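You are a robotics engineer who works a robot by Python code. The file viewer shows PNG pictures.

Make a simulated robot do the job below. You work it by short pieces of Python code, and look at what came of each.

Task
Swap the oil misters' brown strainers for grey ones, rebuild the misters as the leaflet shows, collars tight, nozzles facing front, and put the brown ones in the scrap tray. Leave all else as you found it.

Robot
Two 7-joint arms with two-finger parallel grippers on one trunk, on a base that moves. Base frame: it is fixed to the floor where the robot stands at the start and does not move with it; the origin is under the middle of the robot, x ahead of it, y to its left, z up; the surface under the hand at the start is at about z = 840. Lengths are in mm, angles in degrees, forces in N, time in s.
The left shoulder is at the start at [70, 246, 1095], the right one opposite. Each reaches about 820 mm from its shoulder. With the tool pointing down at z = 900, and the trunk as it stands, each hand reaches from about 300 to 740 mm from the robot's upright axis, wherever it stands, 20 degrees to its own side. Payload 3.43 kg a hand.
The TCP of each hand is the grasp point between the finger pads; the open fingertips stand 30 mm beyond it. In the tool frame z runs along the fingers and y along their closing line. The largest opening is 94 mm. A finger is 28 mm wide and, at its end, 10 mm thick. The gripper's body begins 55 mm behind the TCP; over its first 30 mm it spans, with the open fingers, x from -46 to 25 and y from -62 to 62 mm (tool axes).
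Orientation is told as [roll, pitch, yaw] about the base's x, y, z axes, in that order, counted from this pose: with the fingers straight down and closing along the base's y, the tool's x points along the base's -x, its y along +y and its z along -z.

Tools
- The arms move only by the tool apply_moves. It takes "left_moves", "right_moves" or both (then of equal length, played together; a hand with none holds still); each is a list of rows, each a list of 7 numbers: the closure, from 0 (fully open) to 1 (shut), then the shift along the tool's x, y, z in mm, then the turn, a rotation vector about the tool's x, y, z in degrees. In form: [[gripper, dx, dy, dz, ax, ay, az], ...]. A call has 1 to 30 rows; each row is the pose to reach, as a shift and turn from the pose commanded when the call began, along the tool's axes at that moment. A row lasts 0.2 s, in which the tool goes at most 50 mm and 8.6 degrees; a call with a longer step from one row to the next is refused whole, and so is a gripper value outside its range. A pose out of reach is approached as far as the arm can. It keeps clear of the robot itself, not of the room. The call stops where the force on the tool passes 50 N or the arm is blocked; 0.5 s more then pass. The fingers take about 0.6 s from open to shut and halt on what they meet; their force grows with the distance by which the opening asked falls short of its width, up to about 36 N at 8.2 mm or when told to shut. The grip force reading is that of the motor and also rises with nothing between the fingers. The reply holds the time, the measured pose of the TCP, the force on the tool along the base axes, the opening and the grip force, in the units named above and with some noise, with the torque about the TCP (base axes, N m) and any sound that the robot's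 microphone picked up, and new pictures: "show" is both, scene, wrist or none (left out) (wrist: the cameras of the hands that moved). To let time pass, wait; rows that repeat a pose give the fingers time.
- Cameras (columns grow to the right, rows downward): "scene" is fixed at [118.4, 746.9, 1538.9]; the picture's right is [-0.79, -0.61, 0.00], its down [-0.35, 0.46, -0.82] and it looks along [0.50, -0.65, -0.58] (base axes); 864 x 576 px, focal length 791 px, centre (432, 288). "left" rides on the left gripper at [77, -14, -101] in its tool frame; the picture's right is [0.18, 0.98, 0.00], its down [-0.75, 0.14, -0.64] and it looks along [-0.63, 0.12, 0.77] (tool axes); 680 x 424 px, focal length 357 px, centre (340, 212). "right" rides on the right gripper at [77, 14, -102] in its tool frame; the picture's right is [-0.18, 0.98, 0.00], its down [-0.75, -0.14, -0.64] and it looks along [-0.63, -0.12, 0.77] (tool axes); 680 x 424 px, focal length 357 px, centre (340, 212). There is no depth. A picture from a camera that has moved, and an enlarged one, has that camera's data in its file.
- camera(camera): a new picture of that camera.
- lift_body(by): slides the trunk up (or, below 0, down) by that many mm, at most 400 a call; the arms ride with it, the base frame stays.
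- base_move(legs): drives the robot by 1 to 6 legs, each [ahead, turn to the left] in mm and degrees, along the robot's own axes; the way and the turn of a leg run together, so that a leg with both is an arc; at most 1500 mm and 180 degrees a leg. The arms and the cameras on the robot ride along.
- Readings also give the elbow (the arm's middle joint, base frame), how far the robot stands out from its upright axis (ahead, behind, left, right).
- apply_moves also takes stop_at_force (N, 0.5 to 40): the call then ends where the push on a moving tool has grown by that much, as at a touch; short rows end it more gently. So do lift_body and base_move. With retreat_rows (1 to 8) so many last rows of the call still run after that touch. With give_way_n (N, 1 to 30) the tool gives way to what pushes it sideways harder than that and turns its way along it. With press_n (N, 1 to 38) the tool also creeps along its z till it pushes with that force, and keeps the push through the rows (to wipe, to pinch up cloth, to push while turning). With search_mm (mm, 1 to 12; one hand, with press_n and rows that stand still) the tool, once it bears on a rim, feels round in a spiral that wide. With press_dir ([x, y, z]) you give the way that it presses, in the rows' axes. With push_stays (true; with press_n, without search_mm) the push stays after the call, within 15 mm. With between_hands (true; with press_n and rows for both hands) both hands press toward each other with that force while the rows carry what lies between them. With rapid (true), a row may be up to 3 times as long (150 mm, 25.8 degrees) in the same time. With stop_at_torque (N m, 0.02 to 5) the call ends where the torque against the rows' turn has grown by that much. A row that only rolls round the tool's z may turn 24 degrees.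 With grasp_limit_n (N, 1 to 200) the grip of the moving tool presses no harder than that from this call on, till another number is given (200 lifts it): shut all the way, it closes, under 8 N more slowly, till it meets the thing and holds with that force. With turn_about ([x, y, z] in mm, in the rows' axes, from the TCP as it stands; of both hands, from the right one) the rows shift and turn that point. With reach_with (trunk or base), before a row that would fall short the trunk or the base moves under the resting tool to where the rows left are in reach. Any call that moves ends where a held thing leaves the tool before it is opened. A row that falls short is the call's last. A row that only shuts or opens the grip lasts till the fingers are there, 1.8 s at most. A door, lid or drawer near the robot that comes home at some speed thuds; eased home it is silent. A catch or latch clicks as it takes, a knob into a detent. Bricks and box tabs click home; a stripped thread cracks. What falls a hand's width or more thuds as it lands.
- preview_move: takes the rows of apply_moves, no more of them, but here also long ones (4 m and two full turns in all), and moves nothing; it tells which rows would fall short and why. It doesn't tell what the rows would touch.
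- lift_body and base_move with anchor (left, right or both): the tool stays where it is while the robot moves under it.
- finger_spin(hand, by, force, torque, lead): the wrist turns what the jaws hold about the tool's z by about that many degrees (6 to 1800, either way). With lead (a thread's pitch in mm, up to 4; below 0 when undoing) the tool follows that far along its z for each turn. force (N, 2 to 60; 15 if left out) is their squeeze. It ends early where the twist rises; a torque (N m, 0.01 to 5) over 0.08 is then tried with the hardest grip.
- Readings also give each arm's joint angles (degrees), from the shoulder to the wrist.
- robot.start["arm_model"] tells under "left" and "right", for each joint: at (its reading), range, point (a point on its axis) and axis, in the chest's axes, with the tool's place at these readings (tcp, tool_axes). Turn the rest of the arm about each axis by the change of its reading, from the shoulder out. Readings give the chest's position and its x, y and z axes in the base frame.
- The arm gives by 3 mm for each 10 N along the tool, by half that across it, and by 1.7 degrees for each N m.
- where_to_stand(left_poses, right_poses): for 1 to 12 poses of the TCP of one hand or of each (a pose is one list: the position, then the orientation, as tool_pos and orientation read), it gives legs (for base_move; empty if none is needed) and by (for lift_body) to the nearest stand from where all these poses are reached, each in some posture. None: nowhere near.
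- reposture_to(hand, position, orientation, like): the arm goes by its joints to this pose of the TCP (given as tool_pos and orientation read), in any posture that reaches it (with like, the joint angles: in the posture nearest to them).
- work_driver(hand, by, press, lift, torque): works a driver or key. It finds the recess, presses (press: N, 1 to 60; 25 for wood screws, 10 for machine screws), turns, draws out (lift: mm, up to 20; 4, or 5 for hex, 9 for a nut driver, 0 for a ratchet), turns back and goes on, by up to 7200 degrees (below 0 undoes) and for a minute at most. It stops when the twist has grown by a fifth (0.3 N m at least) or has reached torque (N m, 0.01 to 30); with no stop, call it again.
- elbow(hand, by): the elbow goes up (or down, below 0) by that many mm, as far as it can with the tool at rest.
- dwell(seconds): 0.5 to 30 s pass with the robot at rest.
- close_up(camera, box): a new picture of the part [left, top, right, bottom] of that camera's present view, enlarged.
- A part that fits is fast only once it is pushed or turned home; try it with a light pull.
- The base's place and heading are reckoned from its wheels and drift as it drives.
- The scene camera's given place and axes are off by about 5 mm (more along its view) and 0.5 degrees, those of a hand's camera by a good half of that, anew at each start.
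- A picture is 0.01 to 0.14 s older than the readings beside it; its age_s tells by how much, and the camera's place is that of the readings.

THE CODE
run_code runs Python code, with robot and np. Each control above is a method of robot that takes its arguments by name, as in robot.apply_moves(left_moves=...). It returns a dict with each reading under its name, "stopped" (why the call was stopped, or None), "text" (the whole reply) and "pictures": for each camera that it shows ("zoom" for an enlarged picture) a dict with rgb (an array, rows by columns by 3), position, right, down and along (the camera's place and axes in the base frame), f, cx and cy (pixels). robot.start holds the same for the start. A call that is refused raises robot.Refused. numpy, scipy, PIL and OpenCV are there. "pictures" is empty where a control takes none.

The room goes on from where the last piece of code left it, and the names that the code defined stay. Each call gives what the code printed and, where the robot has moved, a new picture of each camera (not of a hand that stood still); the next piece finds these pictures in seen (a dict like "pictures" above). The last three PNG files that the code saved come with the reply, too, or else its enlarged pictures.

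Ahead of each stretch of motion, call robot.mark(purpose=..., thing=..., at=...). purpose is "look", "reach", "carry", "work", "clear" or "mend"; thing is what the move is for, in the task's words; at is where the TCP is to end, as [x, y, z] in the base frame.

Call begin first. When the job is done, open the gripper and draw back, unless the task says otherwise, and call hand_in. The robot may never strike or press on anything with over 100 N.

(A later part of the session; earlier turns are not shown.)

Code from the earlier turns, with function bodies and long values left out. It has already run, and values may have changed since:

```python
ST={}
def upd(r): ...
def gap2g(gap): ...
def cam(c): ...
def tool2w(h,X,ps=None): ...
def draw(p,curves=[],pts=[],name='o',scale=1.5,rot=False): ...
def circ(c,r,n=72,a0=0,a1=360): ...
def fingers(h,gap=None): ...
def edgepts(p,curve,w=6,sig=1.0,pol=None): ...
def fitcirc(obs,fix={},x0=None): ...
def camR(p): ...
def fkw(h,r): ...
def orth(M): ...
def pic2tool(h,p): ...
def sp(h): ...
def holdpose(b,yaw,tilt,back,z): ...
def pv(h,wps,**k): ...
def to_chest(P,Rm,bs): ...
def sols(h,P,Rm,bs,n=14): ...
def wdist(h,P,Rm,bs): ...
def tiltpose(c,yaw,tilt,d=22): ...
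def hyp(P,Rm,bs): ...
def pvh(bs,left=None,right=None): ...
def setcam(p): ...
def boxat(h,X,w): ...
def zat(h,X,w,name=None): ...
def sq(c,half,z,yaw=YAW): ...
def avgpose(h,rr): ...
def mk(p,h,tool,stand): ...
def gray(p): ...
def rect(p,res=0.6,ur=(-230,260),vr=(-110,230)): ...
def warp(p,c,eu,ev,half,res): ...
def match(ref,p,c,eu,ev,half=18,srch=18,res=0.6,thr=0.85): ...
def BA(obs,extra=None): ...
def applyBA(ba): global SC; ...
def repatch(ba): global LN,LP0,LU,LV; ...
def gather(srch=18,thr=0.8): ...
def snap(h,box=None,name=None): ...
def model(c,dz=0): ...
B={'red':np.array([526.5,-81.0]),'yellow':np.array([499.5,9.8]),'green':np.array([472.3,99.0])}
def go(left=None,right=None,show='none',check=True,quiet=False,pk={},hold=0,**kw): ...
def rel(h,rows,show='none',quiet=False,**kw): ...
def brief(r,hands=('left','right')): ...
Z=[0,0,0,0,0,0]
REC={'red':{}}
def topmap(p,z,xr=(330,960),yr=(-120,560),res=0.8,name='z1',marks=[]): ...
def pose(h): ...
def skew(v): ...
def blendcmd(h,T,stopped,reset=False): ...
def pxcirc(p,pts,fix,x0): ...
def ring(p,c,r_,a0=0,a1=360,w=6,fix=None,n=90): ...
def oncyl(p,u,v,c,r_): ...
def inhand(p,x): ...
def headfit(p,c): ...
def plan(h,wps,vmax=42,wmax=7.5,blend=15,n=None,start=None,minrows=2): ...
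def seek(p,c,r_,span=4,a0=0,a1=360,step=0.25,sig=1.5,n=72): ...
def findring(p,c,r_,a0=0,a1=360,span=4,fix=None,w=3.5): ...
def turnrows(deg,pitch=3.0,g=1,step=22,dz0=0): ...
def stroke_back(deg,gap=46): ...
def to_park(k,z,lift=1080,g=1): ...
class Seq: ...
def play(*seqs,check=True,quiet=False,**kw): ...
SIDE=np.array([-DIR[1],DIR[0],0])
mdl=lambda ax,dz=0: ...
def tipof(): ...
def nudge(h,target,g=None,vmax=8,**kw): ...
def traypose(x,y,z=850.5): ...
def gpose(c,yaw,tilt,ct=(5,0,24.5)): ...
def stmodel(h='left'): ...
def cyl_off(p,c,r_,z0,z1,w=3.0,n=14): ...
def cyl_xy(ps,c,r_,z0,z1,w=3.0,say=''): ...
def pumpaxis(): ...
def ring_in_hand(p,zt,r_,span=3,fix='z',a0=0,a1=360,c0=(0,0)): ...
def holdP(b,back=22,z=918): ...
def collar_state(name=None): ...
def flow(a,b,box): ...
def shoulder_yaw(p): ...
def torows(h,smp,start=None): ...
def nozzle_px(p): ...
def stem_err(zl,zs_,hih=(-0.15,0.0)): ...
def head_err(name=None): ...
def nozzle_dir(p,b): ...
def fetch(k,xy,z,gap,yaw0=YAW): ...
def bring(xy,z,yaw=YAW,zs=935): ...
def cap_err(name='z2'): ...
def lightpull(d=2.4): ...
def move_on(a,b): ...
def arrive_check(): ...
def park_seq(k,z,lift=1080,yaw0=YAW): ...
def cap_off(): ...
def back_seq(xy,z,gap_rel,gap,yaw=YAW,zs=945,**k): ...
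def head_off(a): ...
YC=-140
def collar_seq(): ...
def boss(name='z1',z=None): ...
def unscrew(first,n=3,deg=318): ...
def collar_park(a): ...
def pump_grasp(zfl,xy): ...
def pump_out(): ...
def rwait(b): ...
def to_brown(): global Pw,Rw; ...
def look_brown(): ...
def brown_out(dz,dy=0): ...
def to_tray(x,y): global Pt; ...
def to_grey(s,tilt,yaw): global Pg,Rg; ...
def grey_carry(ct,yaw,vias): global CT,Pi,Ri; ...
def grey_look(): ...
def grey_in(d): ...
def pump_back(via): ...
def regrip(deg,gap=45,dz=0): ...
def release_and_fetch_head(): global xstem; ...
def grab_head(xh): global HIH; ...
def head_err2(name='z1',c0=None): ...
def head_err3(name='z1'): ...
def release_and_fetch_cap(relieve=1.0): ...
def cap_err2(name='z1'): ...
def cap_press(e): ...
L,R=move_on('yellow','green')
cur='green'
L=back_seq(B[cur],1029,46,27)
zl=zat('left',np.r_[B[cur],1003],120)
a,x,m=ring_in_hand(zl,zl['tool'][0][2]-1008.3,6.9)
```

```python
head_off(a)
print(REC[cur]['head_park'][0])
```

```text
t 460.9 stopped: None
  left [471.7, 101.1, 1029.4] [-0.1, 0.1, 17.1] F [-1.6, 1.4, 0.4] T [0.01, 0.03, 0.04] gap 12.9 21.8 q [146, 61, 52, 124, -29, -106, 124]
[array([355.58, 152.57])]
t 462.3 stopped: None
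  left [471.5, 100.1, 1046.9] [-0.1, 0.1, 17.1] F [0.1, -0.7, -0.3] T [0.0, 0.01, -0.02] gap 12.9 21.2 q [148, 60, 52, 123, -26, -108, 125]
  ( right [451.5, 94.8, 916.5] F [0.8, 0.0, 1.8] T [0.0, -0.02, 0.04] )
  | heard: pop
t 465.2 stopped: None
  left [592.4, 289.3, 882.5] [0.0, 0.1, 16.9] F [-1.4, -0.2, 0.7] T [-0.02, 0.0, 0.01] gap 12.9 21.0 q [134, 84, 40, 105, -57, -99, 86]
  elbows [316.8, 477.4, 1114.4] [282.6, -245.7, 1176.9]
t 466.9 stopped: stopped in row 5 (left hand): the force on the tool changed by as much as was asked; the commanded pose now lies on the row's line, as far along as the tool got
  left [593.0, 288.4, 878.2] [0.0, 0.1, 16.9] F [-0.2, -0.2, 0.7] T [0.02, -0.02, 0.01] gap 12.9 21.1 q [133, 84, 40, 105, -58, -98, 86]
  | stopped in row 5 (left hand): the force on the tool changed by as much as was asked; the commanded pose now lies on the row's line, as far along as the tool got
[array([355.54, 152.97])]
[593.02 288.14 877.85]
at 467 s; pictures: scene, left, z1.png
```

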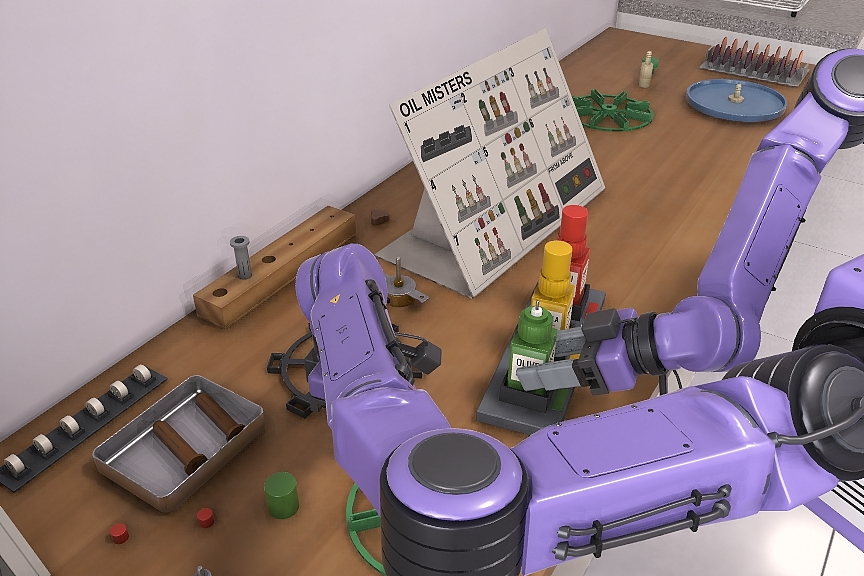

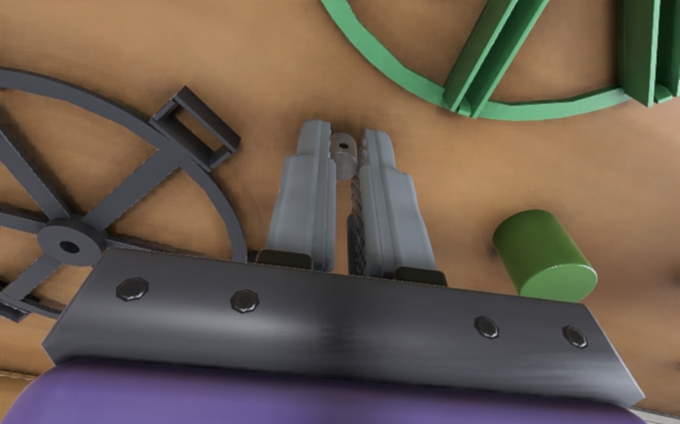

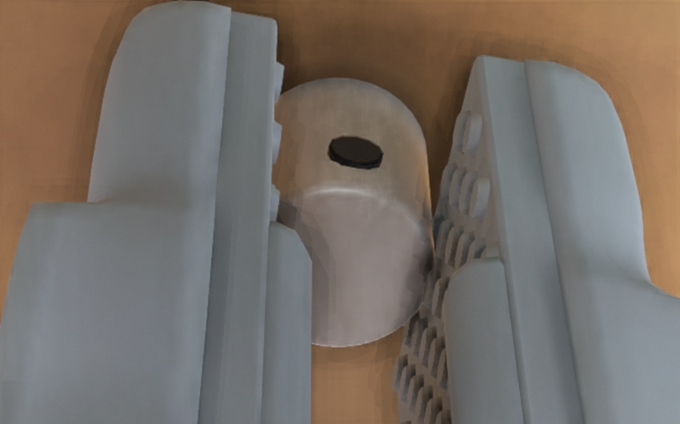

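```python
print([j['range'] for j in robot.start['arm_model']['left']['joints']] if 'joints' in robot.start['arm_model']['left'] else robot.start['arm_model']['left'])
L=collar_seq();print(len(L.smp),YC)
robot.mark(purpose='reach',thing='green mister collar',at=[*B[cur],988])
r=play(L)
a,x=boss(z=981.3)
for d in (183,190,200):
    print(d,robot.preview_move(left_moves=turnrows(-d,3.3,step=23.5))['text'])
print(robot.preview_move(left_moves=turnrows(135,0,step=23.5))['text'])
```

```text
{'at': [161.37, 16.88, 16.33, 68.9, 19.45, -119.0, 48.8], 'range': [[-66.0, 170.0], [-23.0, 147.0], [-147.0, 147.0], [2.0, 144.0], [-164.0, 164.0], [-164.0, 164.0], [-172.0, 172.0]], 'point': [[69.8, 177.0, 0.1], [69.8, 246.2, 0.1], [96.4, 271.4, 78.9], [186.1, 322.3, 255.9], [289.7, 317.5, 295.5], [513.3, 284.2, 321.1], [513.2, 284.2, 266.1]], 'axis': [[0.0, -1.0, 0.0], [-0.9476, 0.0, 0.3194], [-0.3056, -0.2902, -0.9068], [0.1774, 0.9184, -0.3537], [-0.9828, 0.1465, -0.1126], [-0.6513, -0.5706, 0.5002], [0.0006, -0.0007, 1.0]], 'slides': [False, False, False, False, False, False, False], 'tcp': [513.1, 284.3, 131.1], 'tool_axes': [[-1.0, 0.0001, 0.0006], [0.0001, 1.0, 0.0007], [-0.0006, 0.0007, -1.0]]}
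25 -140
t 472.6 stopped: None
  left [472.1, 101.8, 987.7] [-0.2, 0.0, -140.0] F [0.2, 0.0, -0.1] T [0.02, 0.04, 0.03] gap 47.4 0.0 q [121, 67, 72, 127, -38, -112, -26]
  elbows [377.1, 422.7, 1159.6] [282.6, -245.7, 1176.9]
  boss in hand [0.31 1.34 6.18] at [472.92 100.74 981.3   13.54] 0.032 elbow [377.1, 422.7, 1159.6]
183 every row is in reach
190 every row is in reach
200 every row is in reach
every row is in reach
at 473 s; pictures: scene, left, z1.png
```

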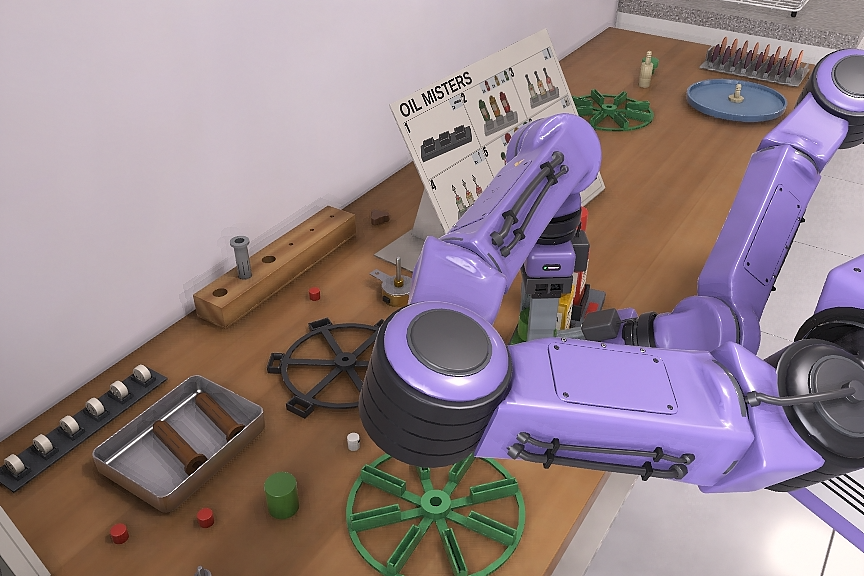

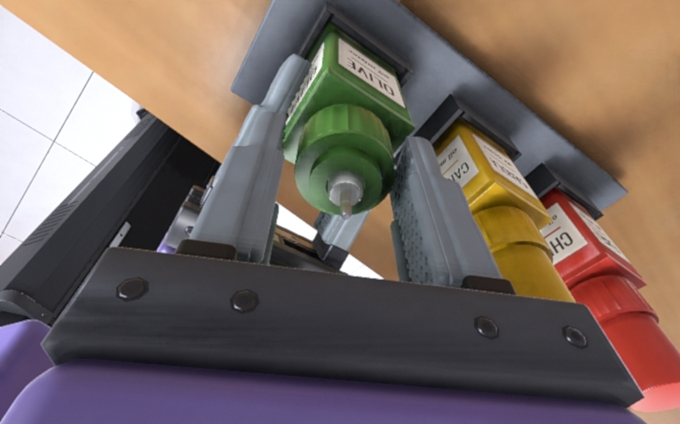

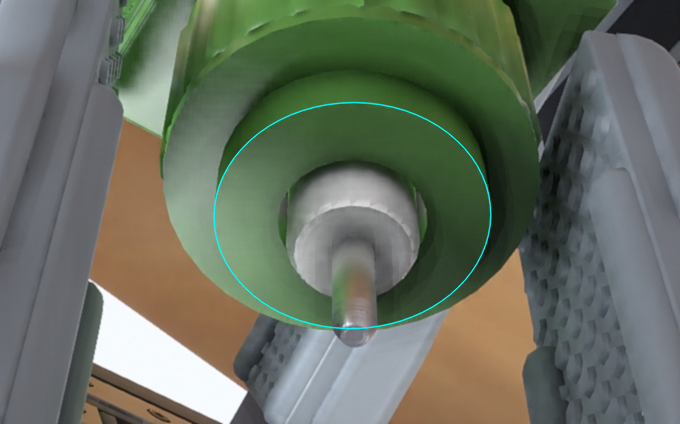

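```python
robot.mark(purpose='work',thing='green mister collar, unscrew',at=[*B[cur],1006])
r=rel('left',[[gap2g(43),0.8*a[0],0.8*a[1],0,0,0,0],[1,0.8*a[0],0.8*a[1],0,0,0,0]],grasp_limit_n=200)
r=unscrew(183)
a,x=boss()
```

```text
t 473.5 stopped: None
  left [472.2, 101.4, 988.3] [-0.1, -0.1, -140.1] F [0.3, -0.1, 0.2] T [0.01, -0.06, -0.02] gap 36.8 35.8 q [121, 67, 72, 127, -38, -112, -26]
t 476.1 stopped: None
  left [472.9, 101.3, 989.6] [-0.2, -0.3, 43.1] F [1.4, 1.2, -0.2] T [0.06, -0.11, -0.04] gap 36.8 35.2 q [149, 59, 42, 127, -36, -95, 145]
  ( right [451.4, 94.4, 916.5] F [-1.4, -1.3, 0.8] T [0.09, -0.03, -0.03] )
  regrip [472.7, 101.1, 990.0] 84.9 F [-0.9, -0.2, 0.3] elbow [382.4, 421.5, 1128.5] q7 -154.1 None
t 484.1 stopped: None
  left [473.4, 100.8, 992.9] [-0.1, -0.1, 43.0] F [-0.8, -0.4, -0.1] T [-0.02, -0.01, -0.04] gap 36.8 35.9 q [148, 59, 43, 126, -36, -96, 145]
  ( right [451.7, 94.6, 916.5] F [2.2, 0.4, 0.4] T [0.05, 0.03, 0.01] )
  regrip [473.5, 100.6, 993.4] 84.9 F [-0.9, 0.6, 0.3] elbow [387.0, 416.9, 1124.0] q7 -152.8 None
t 492.2 stopped: None
  left [472.4, 100.7, 996.5] [-0.1, 0.0, 43.0] F [-0.7, 0.0, 0.6] T [-0.02, -0.04, -0.02] gap 36.1 36.1 q [149, 59, 43, 126, -35, -96, 145]
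  regrip [472.7, 100.5, 996.6] 85.0 F [-0.5, -0.2, 0.7] elbow [384.0, 420.3, 1127.5] q7 -153.0 None
t 500.6 stopped: None
  left [471.6, 101.7, 998.2] [-0.1, 0.1, 43.0] F [-0.1, -0.2, 0.1] T [0.0, 0.02, 0.0] gap 37.0 36.1 q [149, 59, 43, 126, -34, -97, 145]
t 501.8 stopped: None
  left [473.3, 102.1, 1006.3] [-0.1, 0.1, 43.0] F [0.0, -0.3, -0.4] T [-0.01, -0.02, 0.01] gap 37.0 35.8 q [150, 58, 43, 125, -33, -98, 145]
t 501.8 stopped: None
  right [451.5, 94.7, 916.5] [-0.1, -61.9, 16.4] F [0.0, 0.8, -0.3] T [0.02, -0.04, 0.01] gap 49.5 36.3 q [109, -13, 67, 108, -127, -78, 136]
  boss in hand [-0.77 -0.03  6.62] at [ 474.47  101.89 1000.09   13.5 ] 0.028 elbow [348.6, 413.4, 1233.7]
at 502 s; pictures: scene, left, z1.png
```

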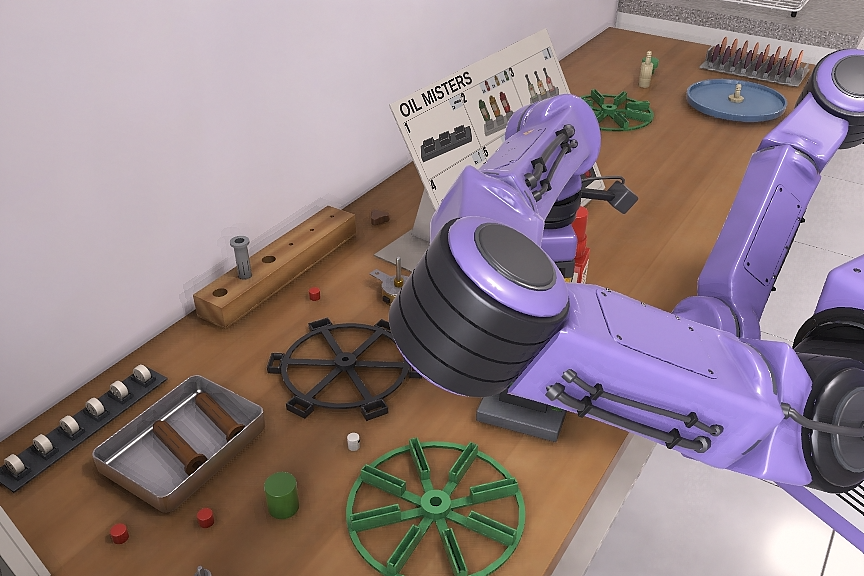

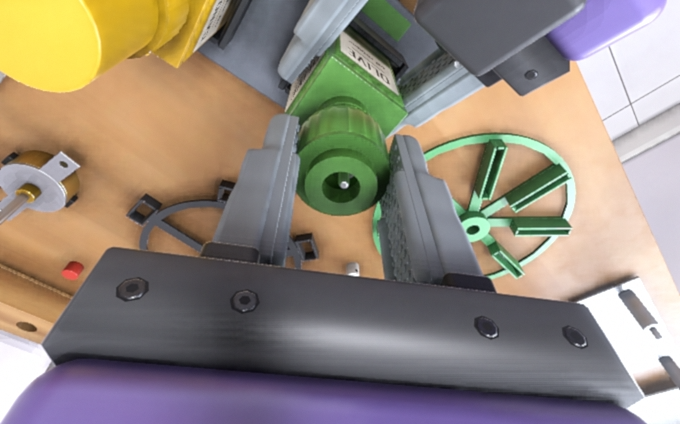

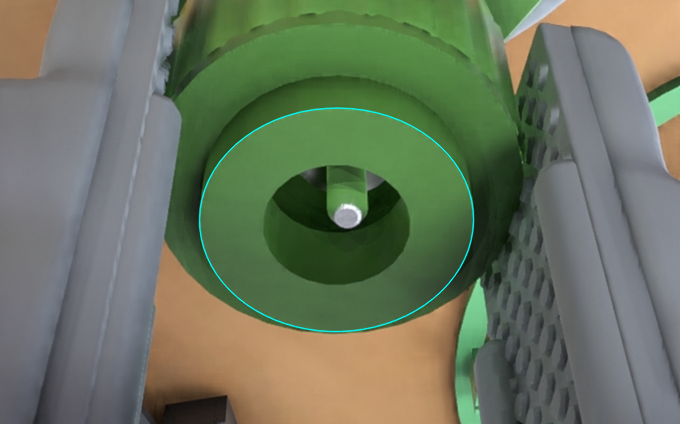

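```python
xy=collar_park(a)
print(REC[cur]['collar_park'][0],ST['left_force'],B[cur])
```

```text
t 505.5 stopped: None
  left [639.7, 343.0, 877.5] [-0.1, -0.1, 17.2] F [1.1, 0.9, 0.4] T [0.0, 0.0, -0.02] gap 37.0 35.5 q [131, 79, 38, 90, -54, -95, 72]
  right [451.4, 96.3, 1003.1] [0.0, -61.8, 16.6] F [-0.5, -0.3, -0.5] T [0.0, -0.04, -0.02] gap 34.4 0.0 q [118, -8, 76, 110, -115, -77, 128]
  elbows [332.8, 461.7, 1127.9] [263.6, -263.9, 1224.5]
pump [468.9 101.3] offs [ 0.38 -2.82] dr [0.18 0.1 ]
[640.63 341.98 878.06] [1.1, 0.9, 0.4] [472.  101.5]
at 506 s; pictures: scene, right, left, z2.png, z1.png
```

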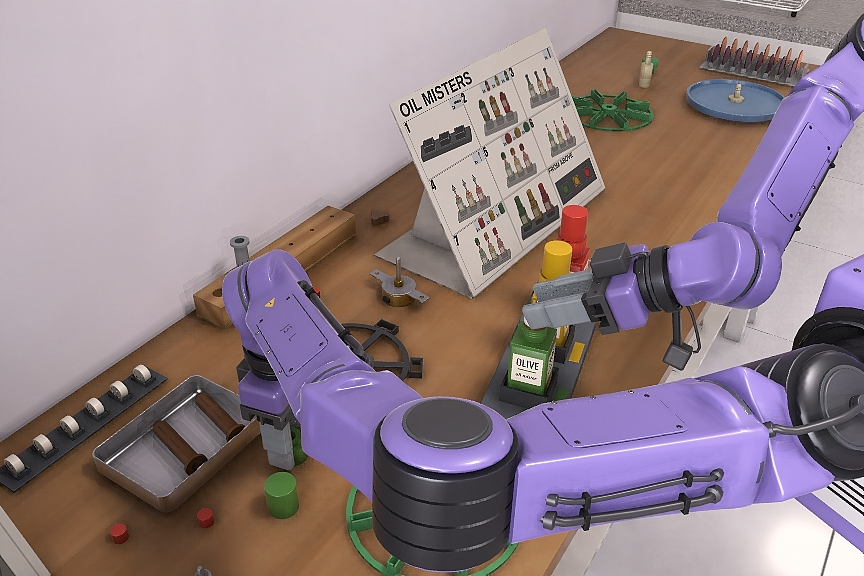

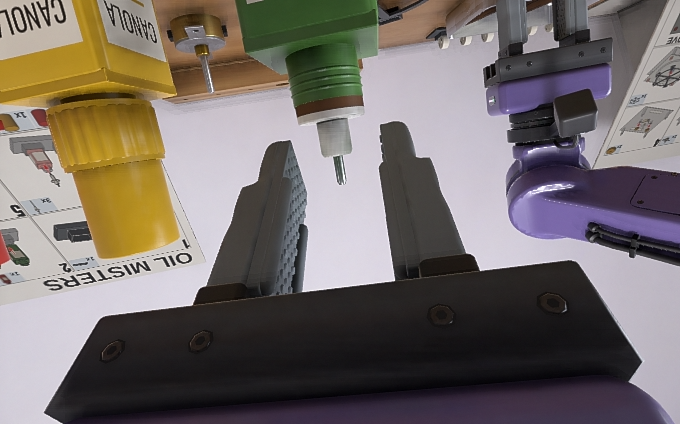

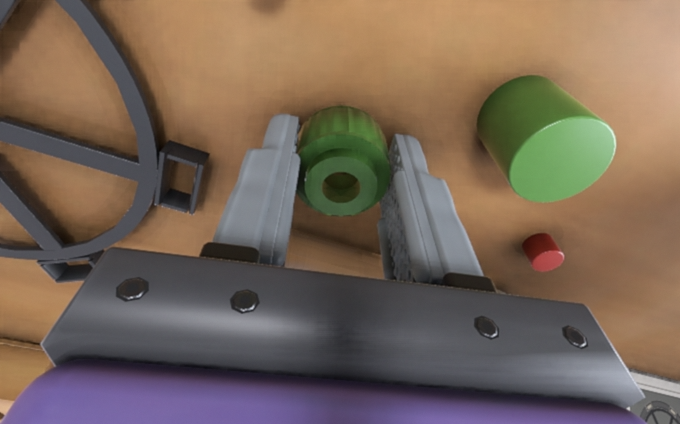

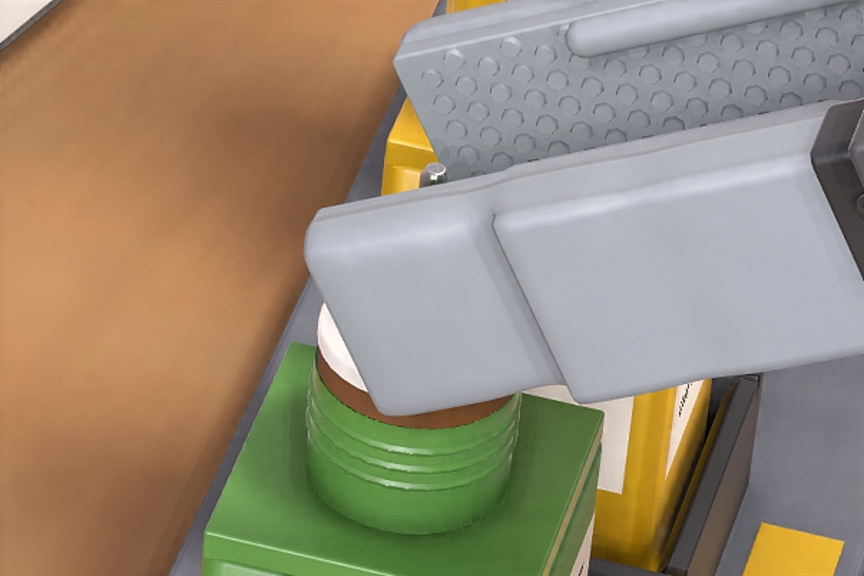

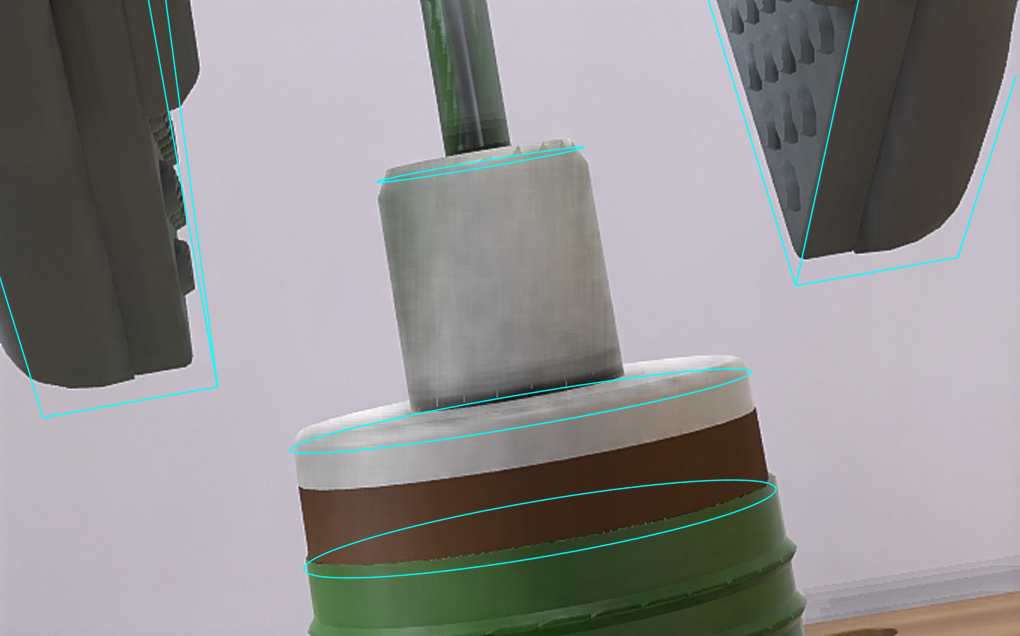

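```python
zs_=zat('scene',np.r_[B[cur],965],100);print(cyl_off(zs_,B[cur],13.7,951,955))
pump_grasp(973.8,B[cur]+0.3*SIDE[:2])
```

```text
(array([0.88, 0.47]), np.float64(0.32000000000000295), np.float64(0.08000000000000007))
t 510.2 stopped: None
  left [516.6, 266.4, 1129.9] [-0.1, 0.3, -95.0] F [-0.1, 0.4, 0.7] T [0.01, 0.0, 0.01] gap 60.1 0.1 q [160, 80, 52, 109, 1, -159, 24]
  right [456.0, 96.4, 1000.1] [-0.1, -61.8, 16.6] F [-0.3, 0.0, 0.2] T [-0.01, 0.01, 0.01] gap 24.7 0.0 q [116, -8, 76, 110, -116, -77, 127]
  elbows [305.1, 475.0, 1160.0] [269.9, -258.7, 1215.6]
  pump sideways in hand (array([-0.18,  0.98]), np.float64(0.18000000000000282), np.float64(0.2200000000000002))
at 510 s; pictures: scene, right, left, z1.png, z2.png
```

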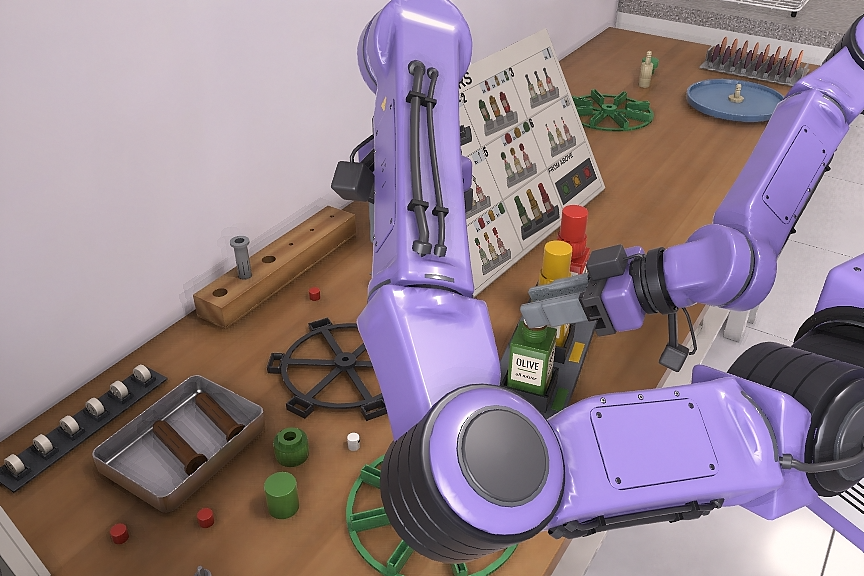

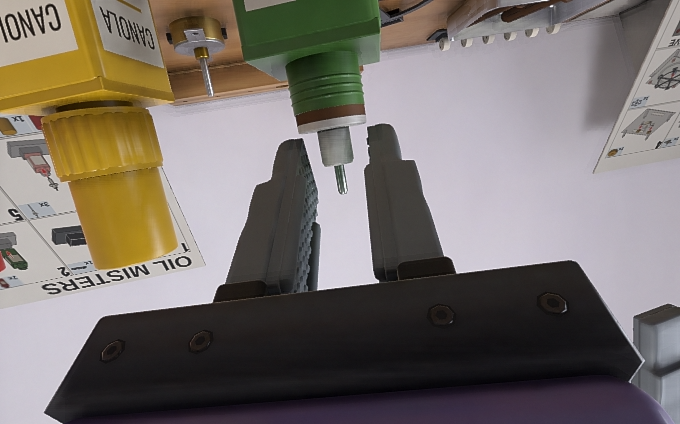

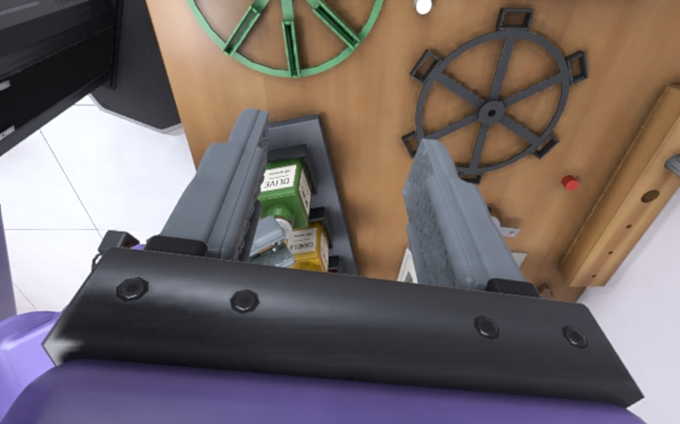

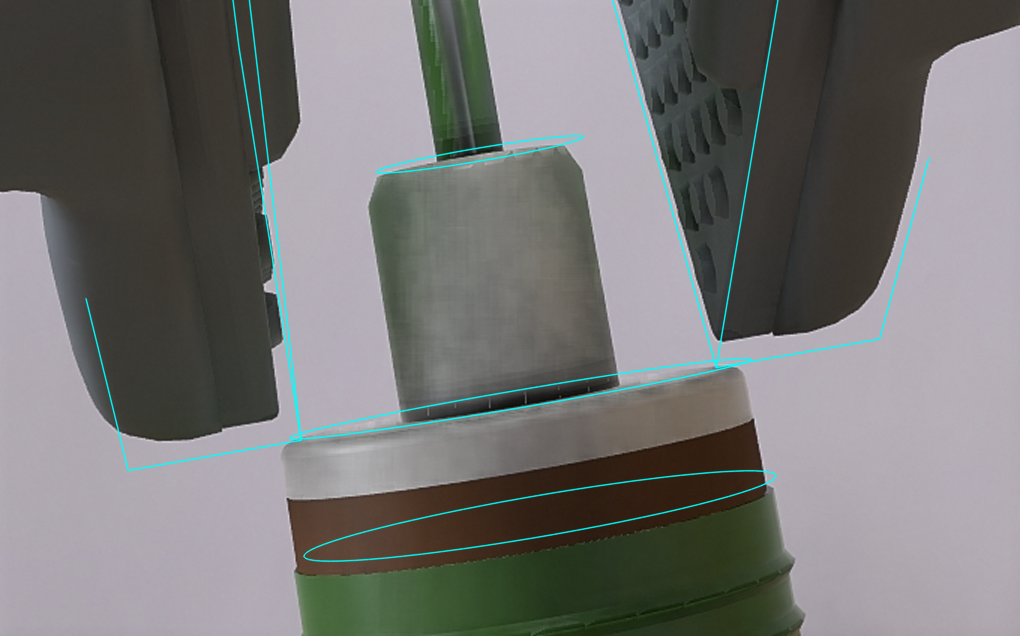

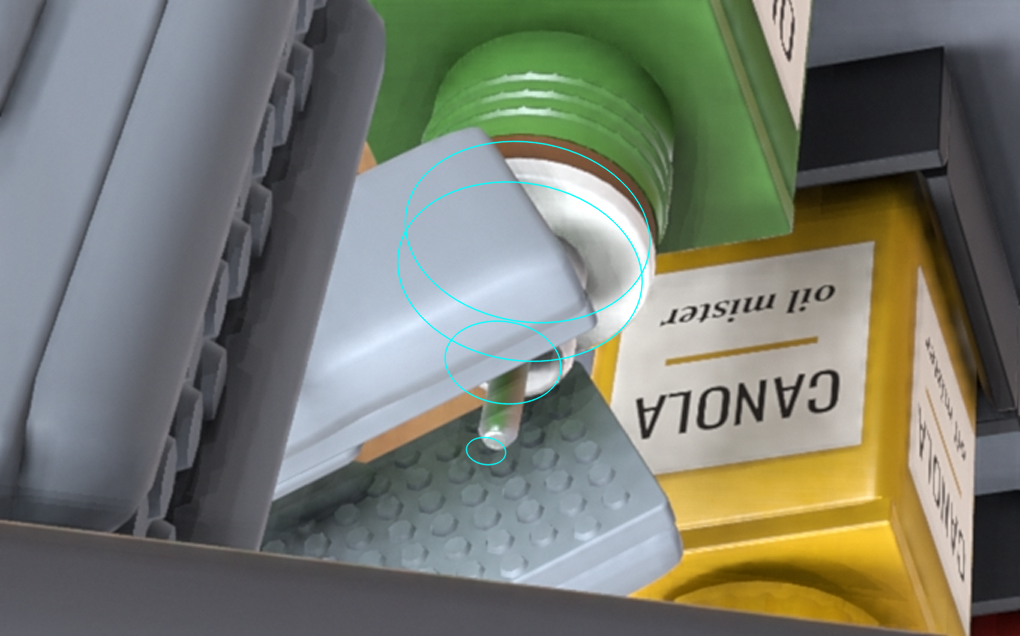

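```python
r=rel('right',[[1]+Z],grasp_limit_n=22);REC[cur]['pump']=pose('right')
if not 10<ST['right_finger_gap']<13: raise Exception('grip')
zs_=zat('scene',np.r_[B[cur],975],100);print(cyl_off(zs_,B[cur],13.7,951,955))
pump_out()
zs_=zat('scene',np.r_[B[cur],1020],220,'z1')
```

```text
t 511.0 stopped: None
  right [456.1, 96.6, 1000.0] [-0.1, -61.8, 16.6] F [-0.5, 0.1, 0.3] T [0.0, 0.04, -0.02] gap 11.5 21.8 q [116, -8, 76, 110, -116, -77, 127]
(array([0.88, 0.47]), np.float64(0.32000000000000295), np.float64(0.08000000000000007))
t 513.1 stopped: None
  ( left [516.7, 266.3, 1130.0] F [-0.9, 1.7, -1.3] T [0.0, 0.0, 0.0] )
  right [457.2, 97.8, 1101.6] [-0.1, -61.8, 16.6] F [0.8, 0.1, 0.0] T [0.02, -0.04, -0.02] gap 11.5 21.9 q [124, -4, 86, 107, -102, -77, 115]
  elbows [303.1, 476.1, 1163.9] [246.3, -271.8, 1254.1]
at 513 s; pictures: scene, right, z2.png, z1.png
```

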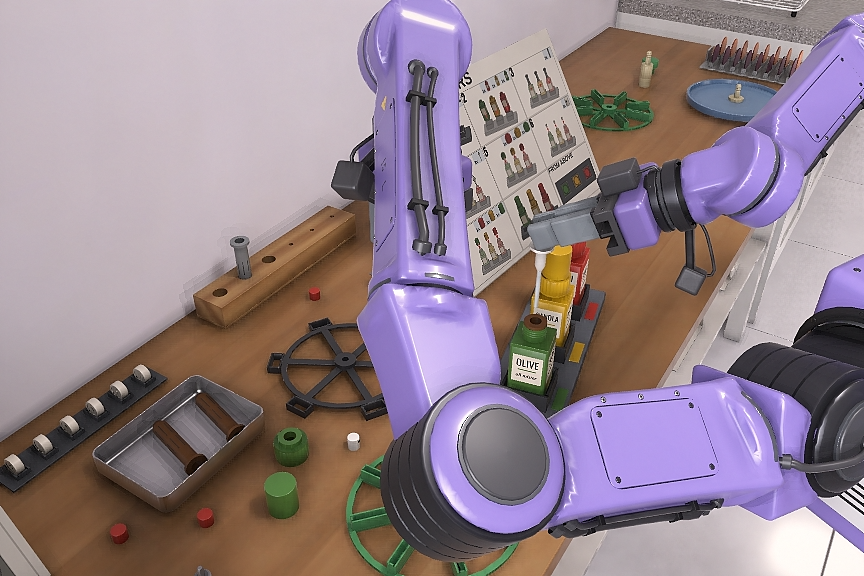

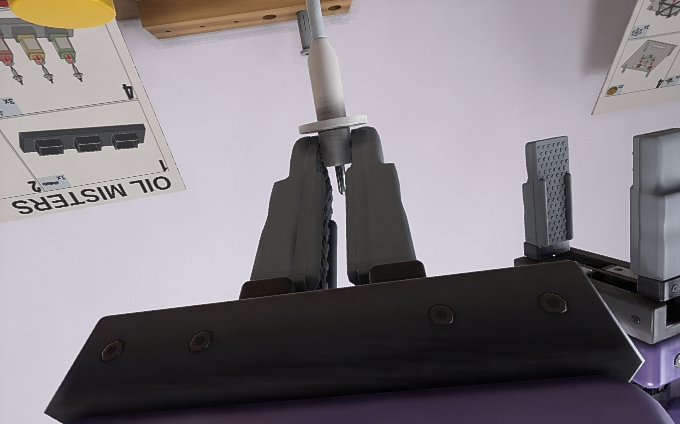

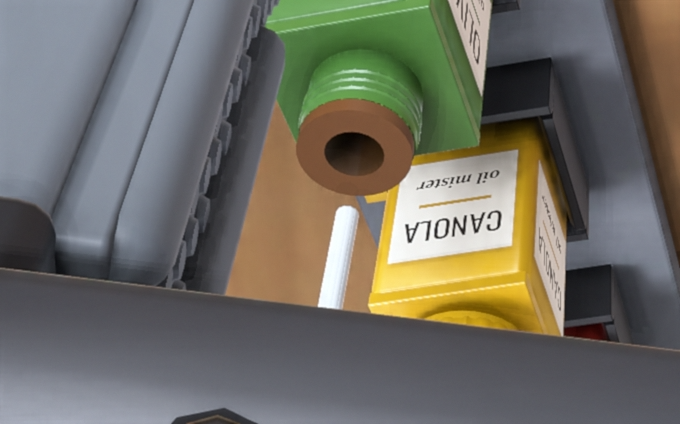

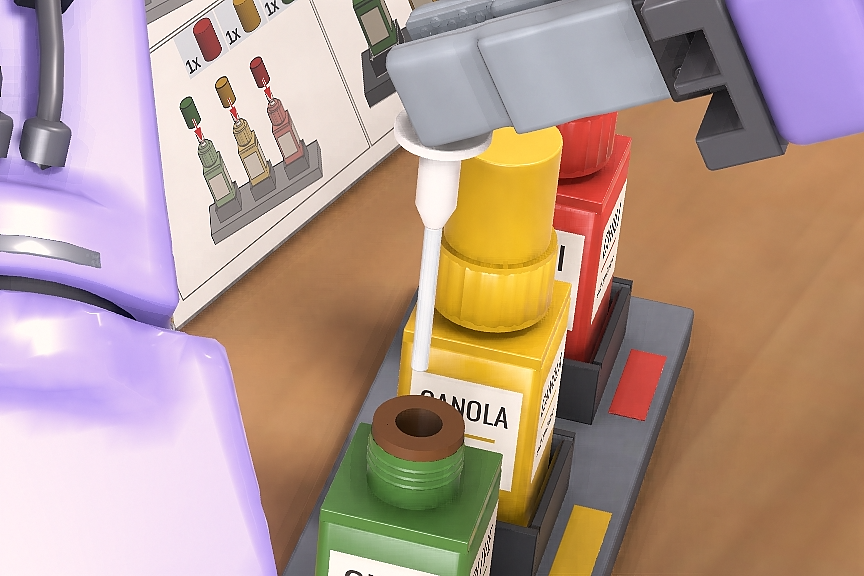

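```python
a,xh=to_brown()
```

```text
t 516.1 stopped: None
  left [473.4, 101.5, 1004.5] [0.0, -0.1, -72.9] F [0.5, 0.2, 0.1] T [0.01, -0.01, -0.02] gap 36.8 0.0 q [135, 64, 60, 126, -34, -108, 37]
  right [432.3, -146.4, 1006.3] [0.3, -62.1, 47.4] F [-0.6, -0.2, 0.3] T [0.01, 0.02, -0.02] gap 11.5 21.4 q [103, 58, 77, 131, -91, -25, 19]
  elbows [364.1, 421.6, 1190.6] [92.3, -515.3, 1128.7]
  bore [472.47 101.34 970.5    6.9 ] 0.02308252906544528 in hand [ 0.37 -0.38 34.51] rim r 13.403114257820251 0.02203288455339436 -> z_t 35.38941004436998
at 516 s; pictures: scene, right, left, z1.png, z2.png
```

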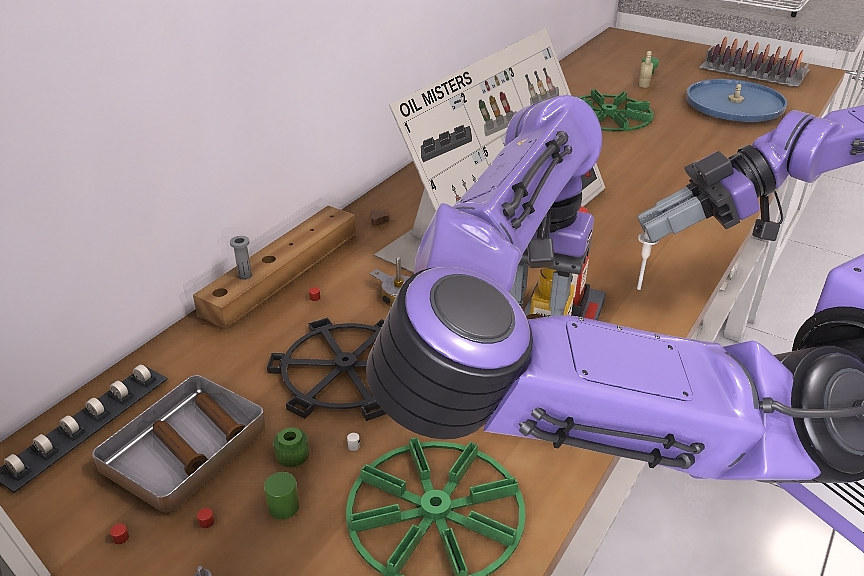

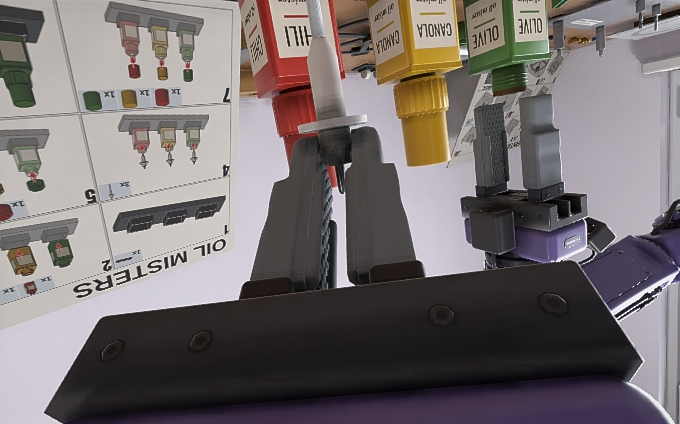

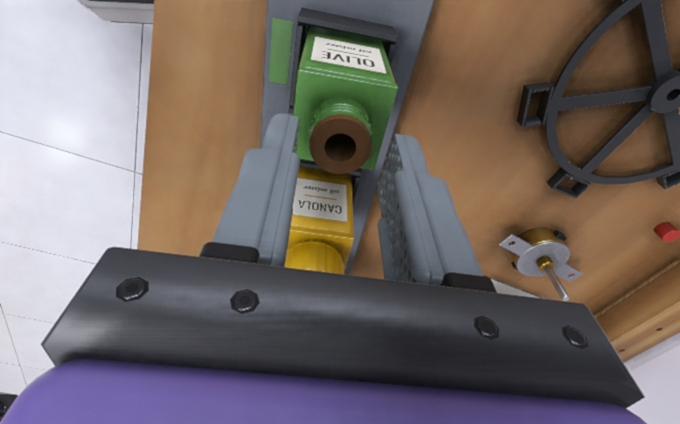

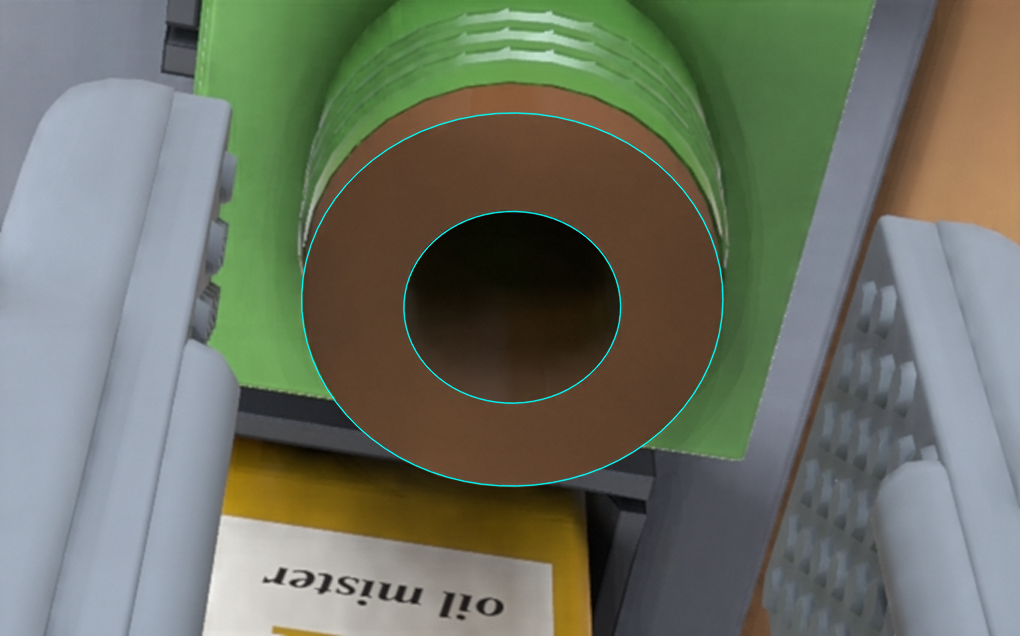

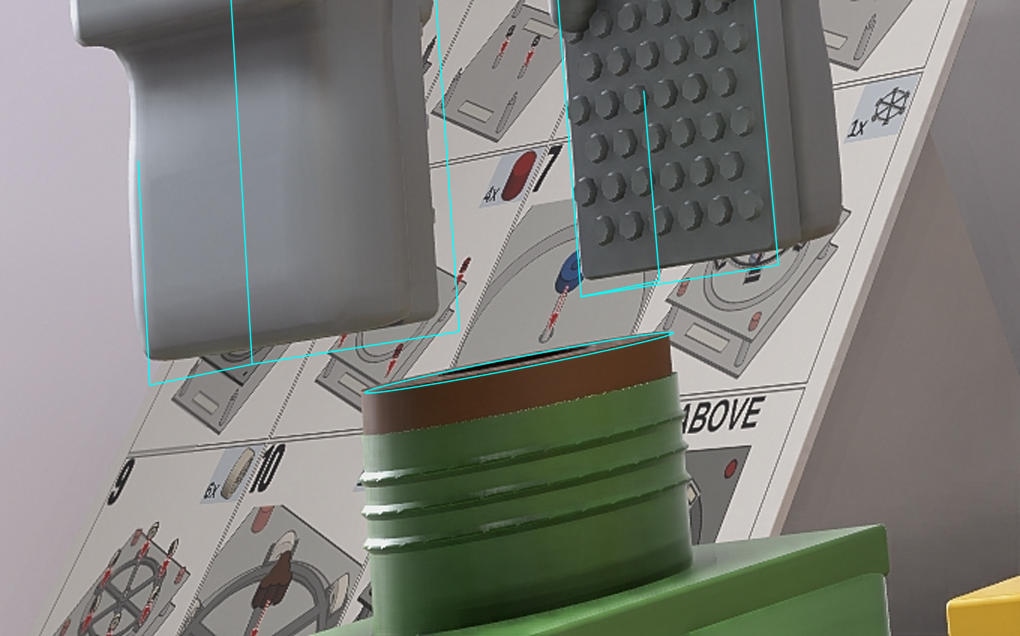

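```python
r=rel('left',[[gap2g(34),0.1,-0.2,4.8,0,0,0],[gap2g(32),0.2,-0.3,8.5,0,0,0]])
a,xh=look_brown()
```

```text
t 517.1 stopped: None
  left [472.1, 101.2, 997.6] [0.0, -0.1, -72.9] F [0.0, 0.2, 0.3] T [-0.02, -0.05, -0.01] gap 31.9 0.2 q [134, 65, 59, 126, -36, -107, 37]
  bore [472.35 100.98 970.5    6.93] 0.02373099616199248 in hand [-0.2   0.3  27.17] rim r 13.4473243259002 0.02364065102650592 -> z_t 27.574500255230603
at 517 s; pictures: scene, left, z1.png, z2.png
```

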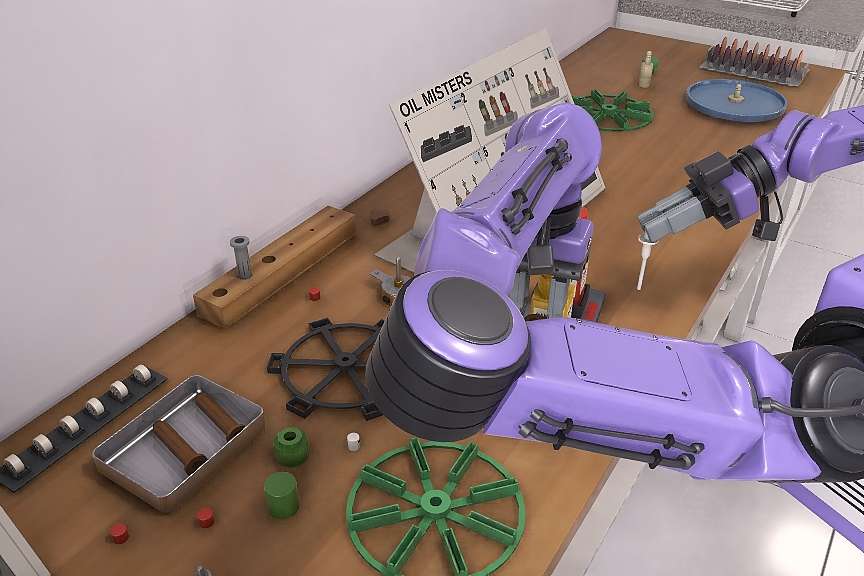

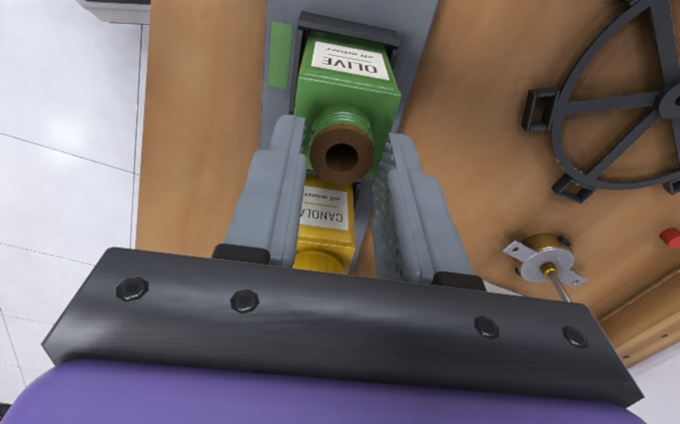

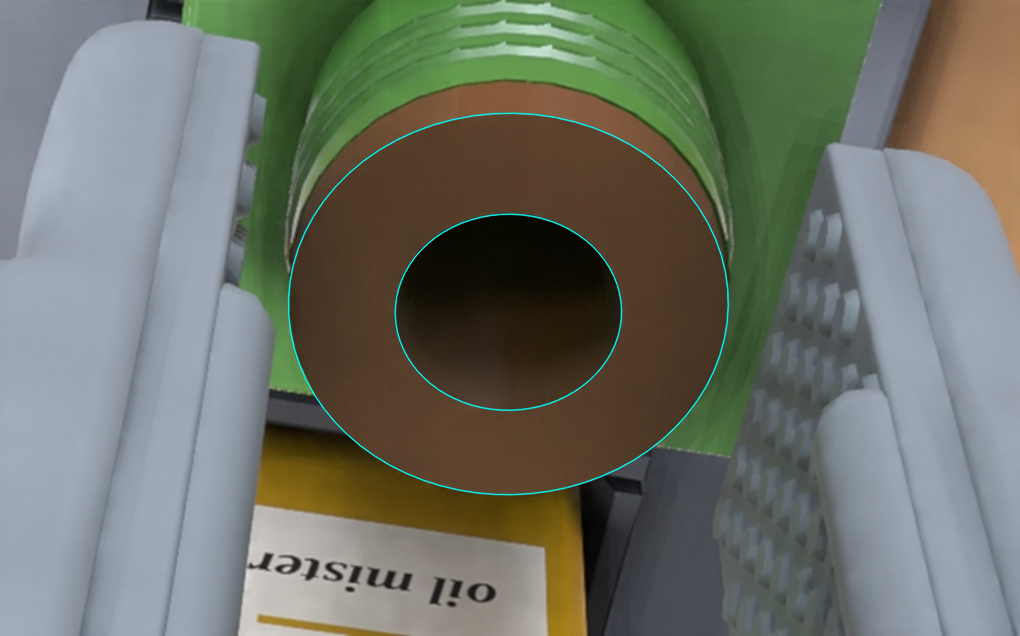

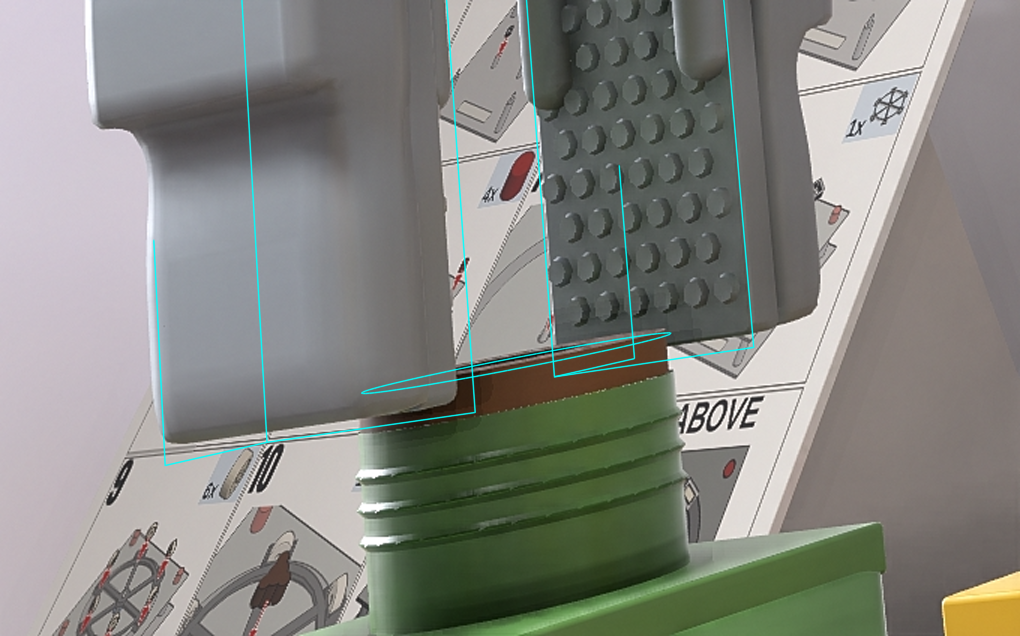

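```python
Pq=brown_out(0.8,0.2)
```

```text
t 518.0 stopped: None
  left [472.1, 101.6, 996.9] [0.0, 0.0, -72.9] F [-1.0, 0.1, -0.2] T [-0.01, 0.03, 0.04] gap 26.4 11.9 q [134, 65, 59, 126, -36, -106, 37]
t 518.9 stopped: None
  left [472.2, 101.8, 1005.2] [0.0, -0.1, -73.0] F [0.1, 0.3, -0.2] T [-0.02, -0.01, -0.05] gap 26.3 10.9 q [136, 64, 59, 126, -34, -107, 37]
at 519 s; pictures: scene, left, z1.png, z2.png
```

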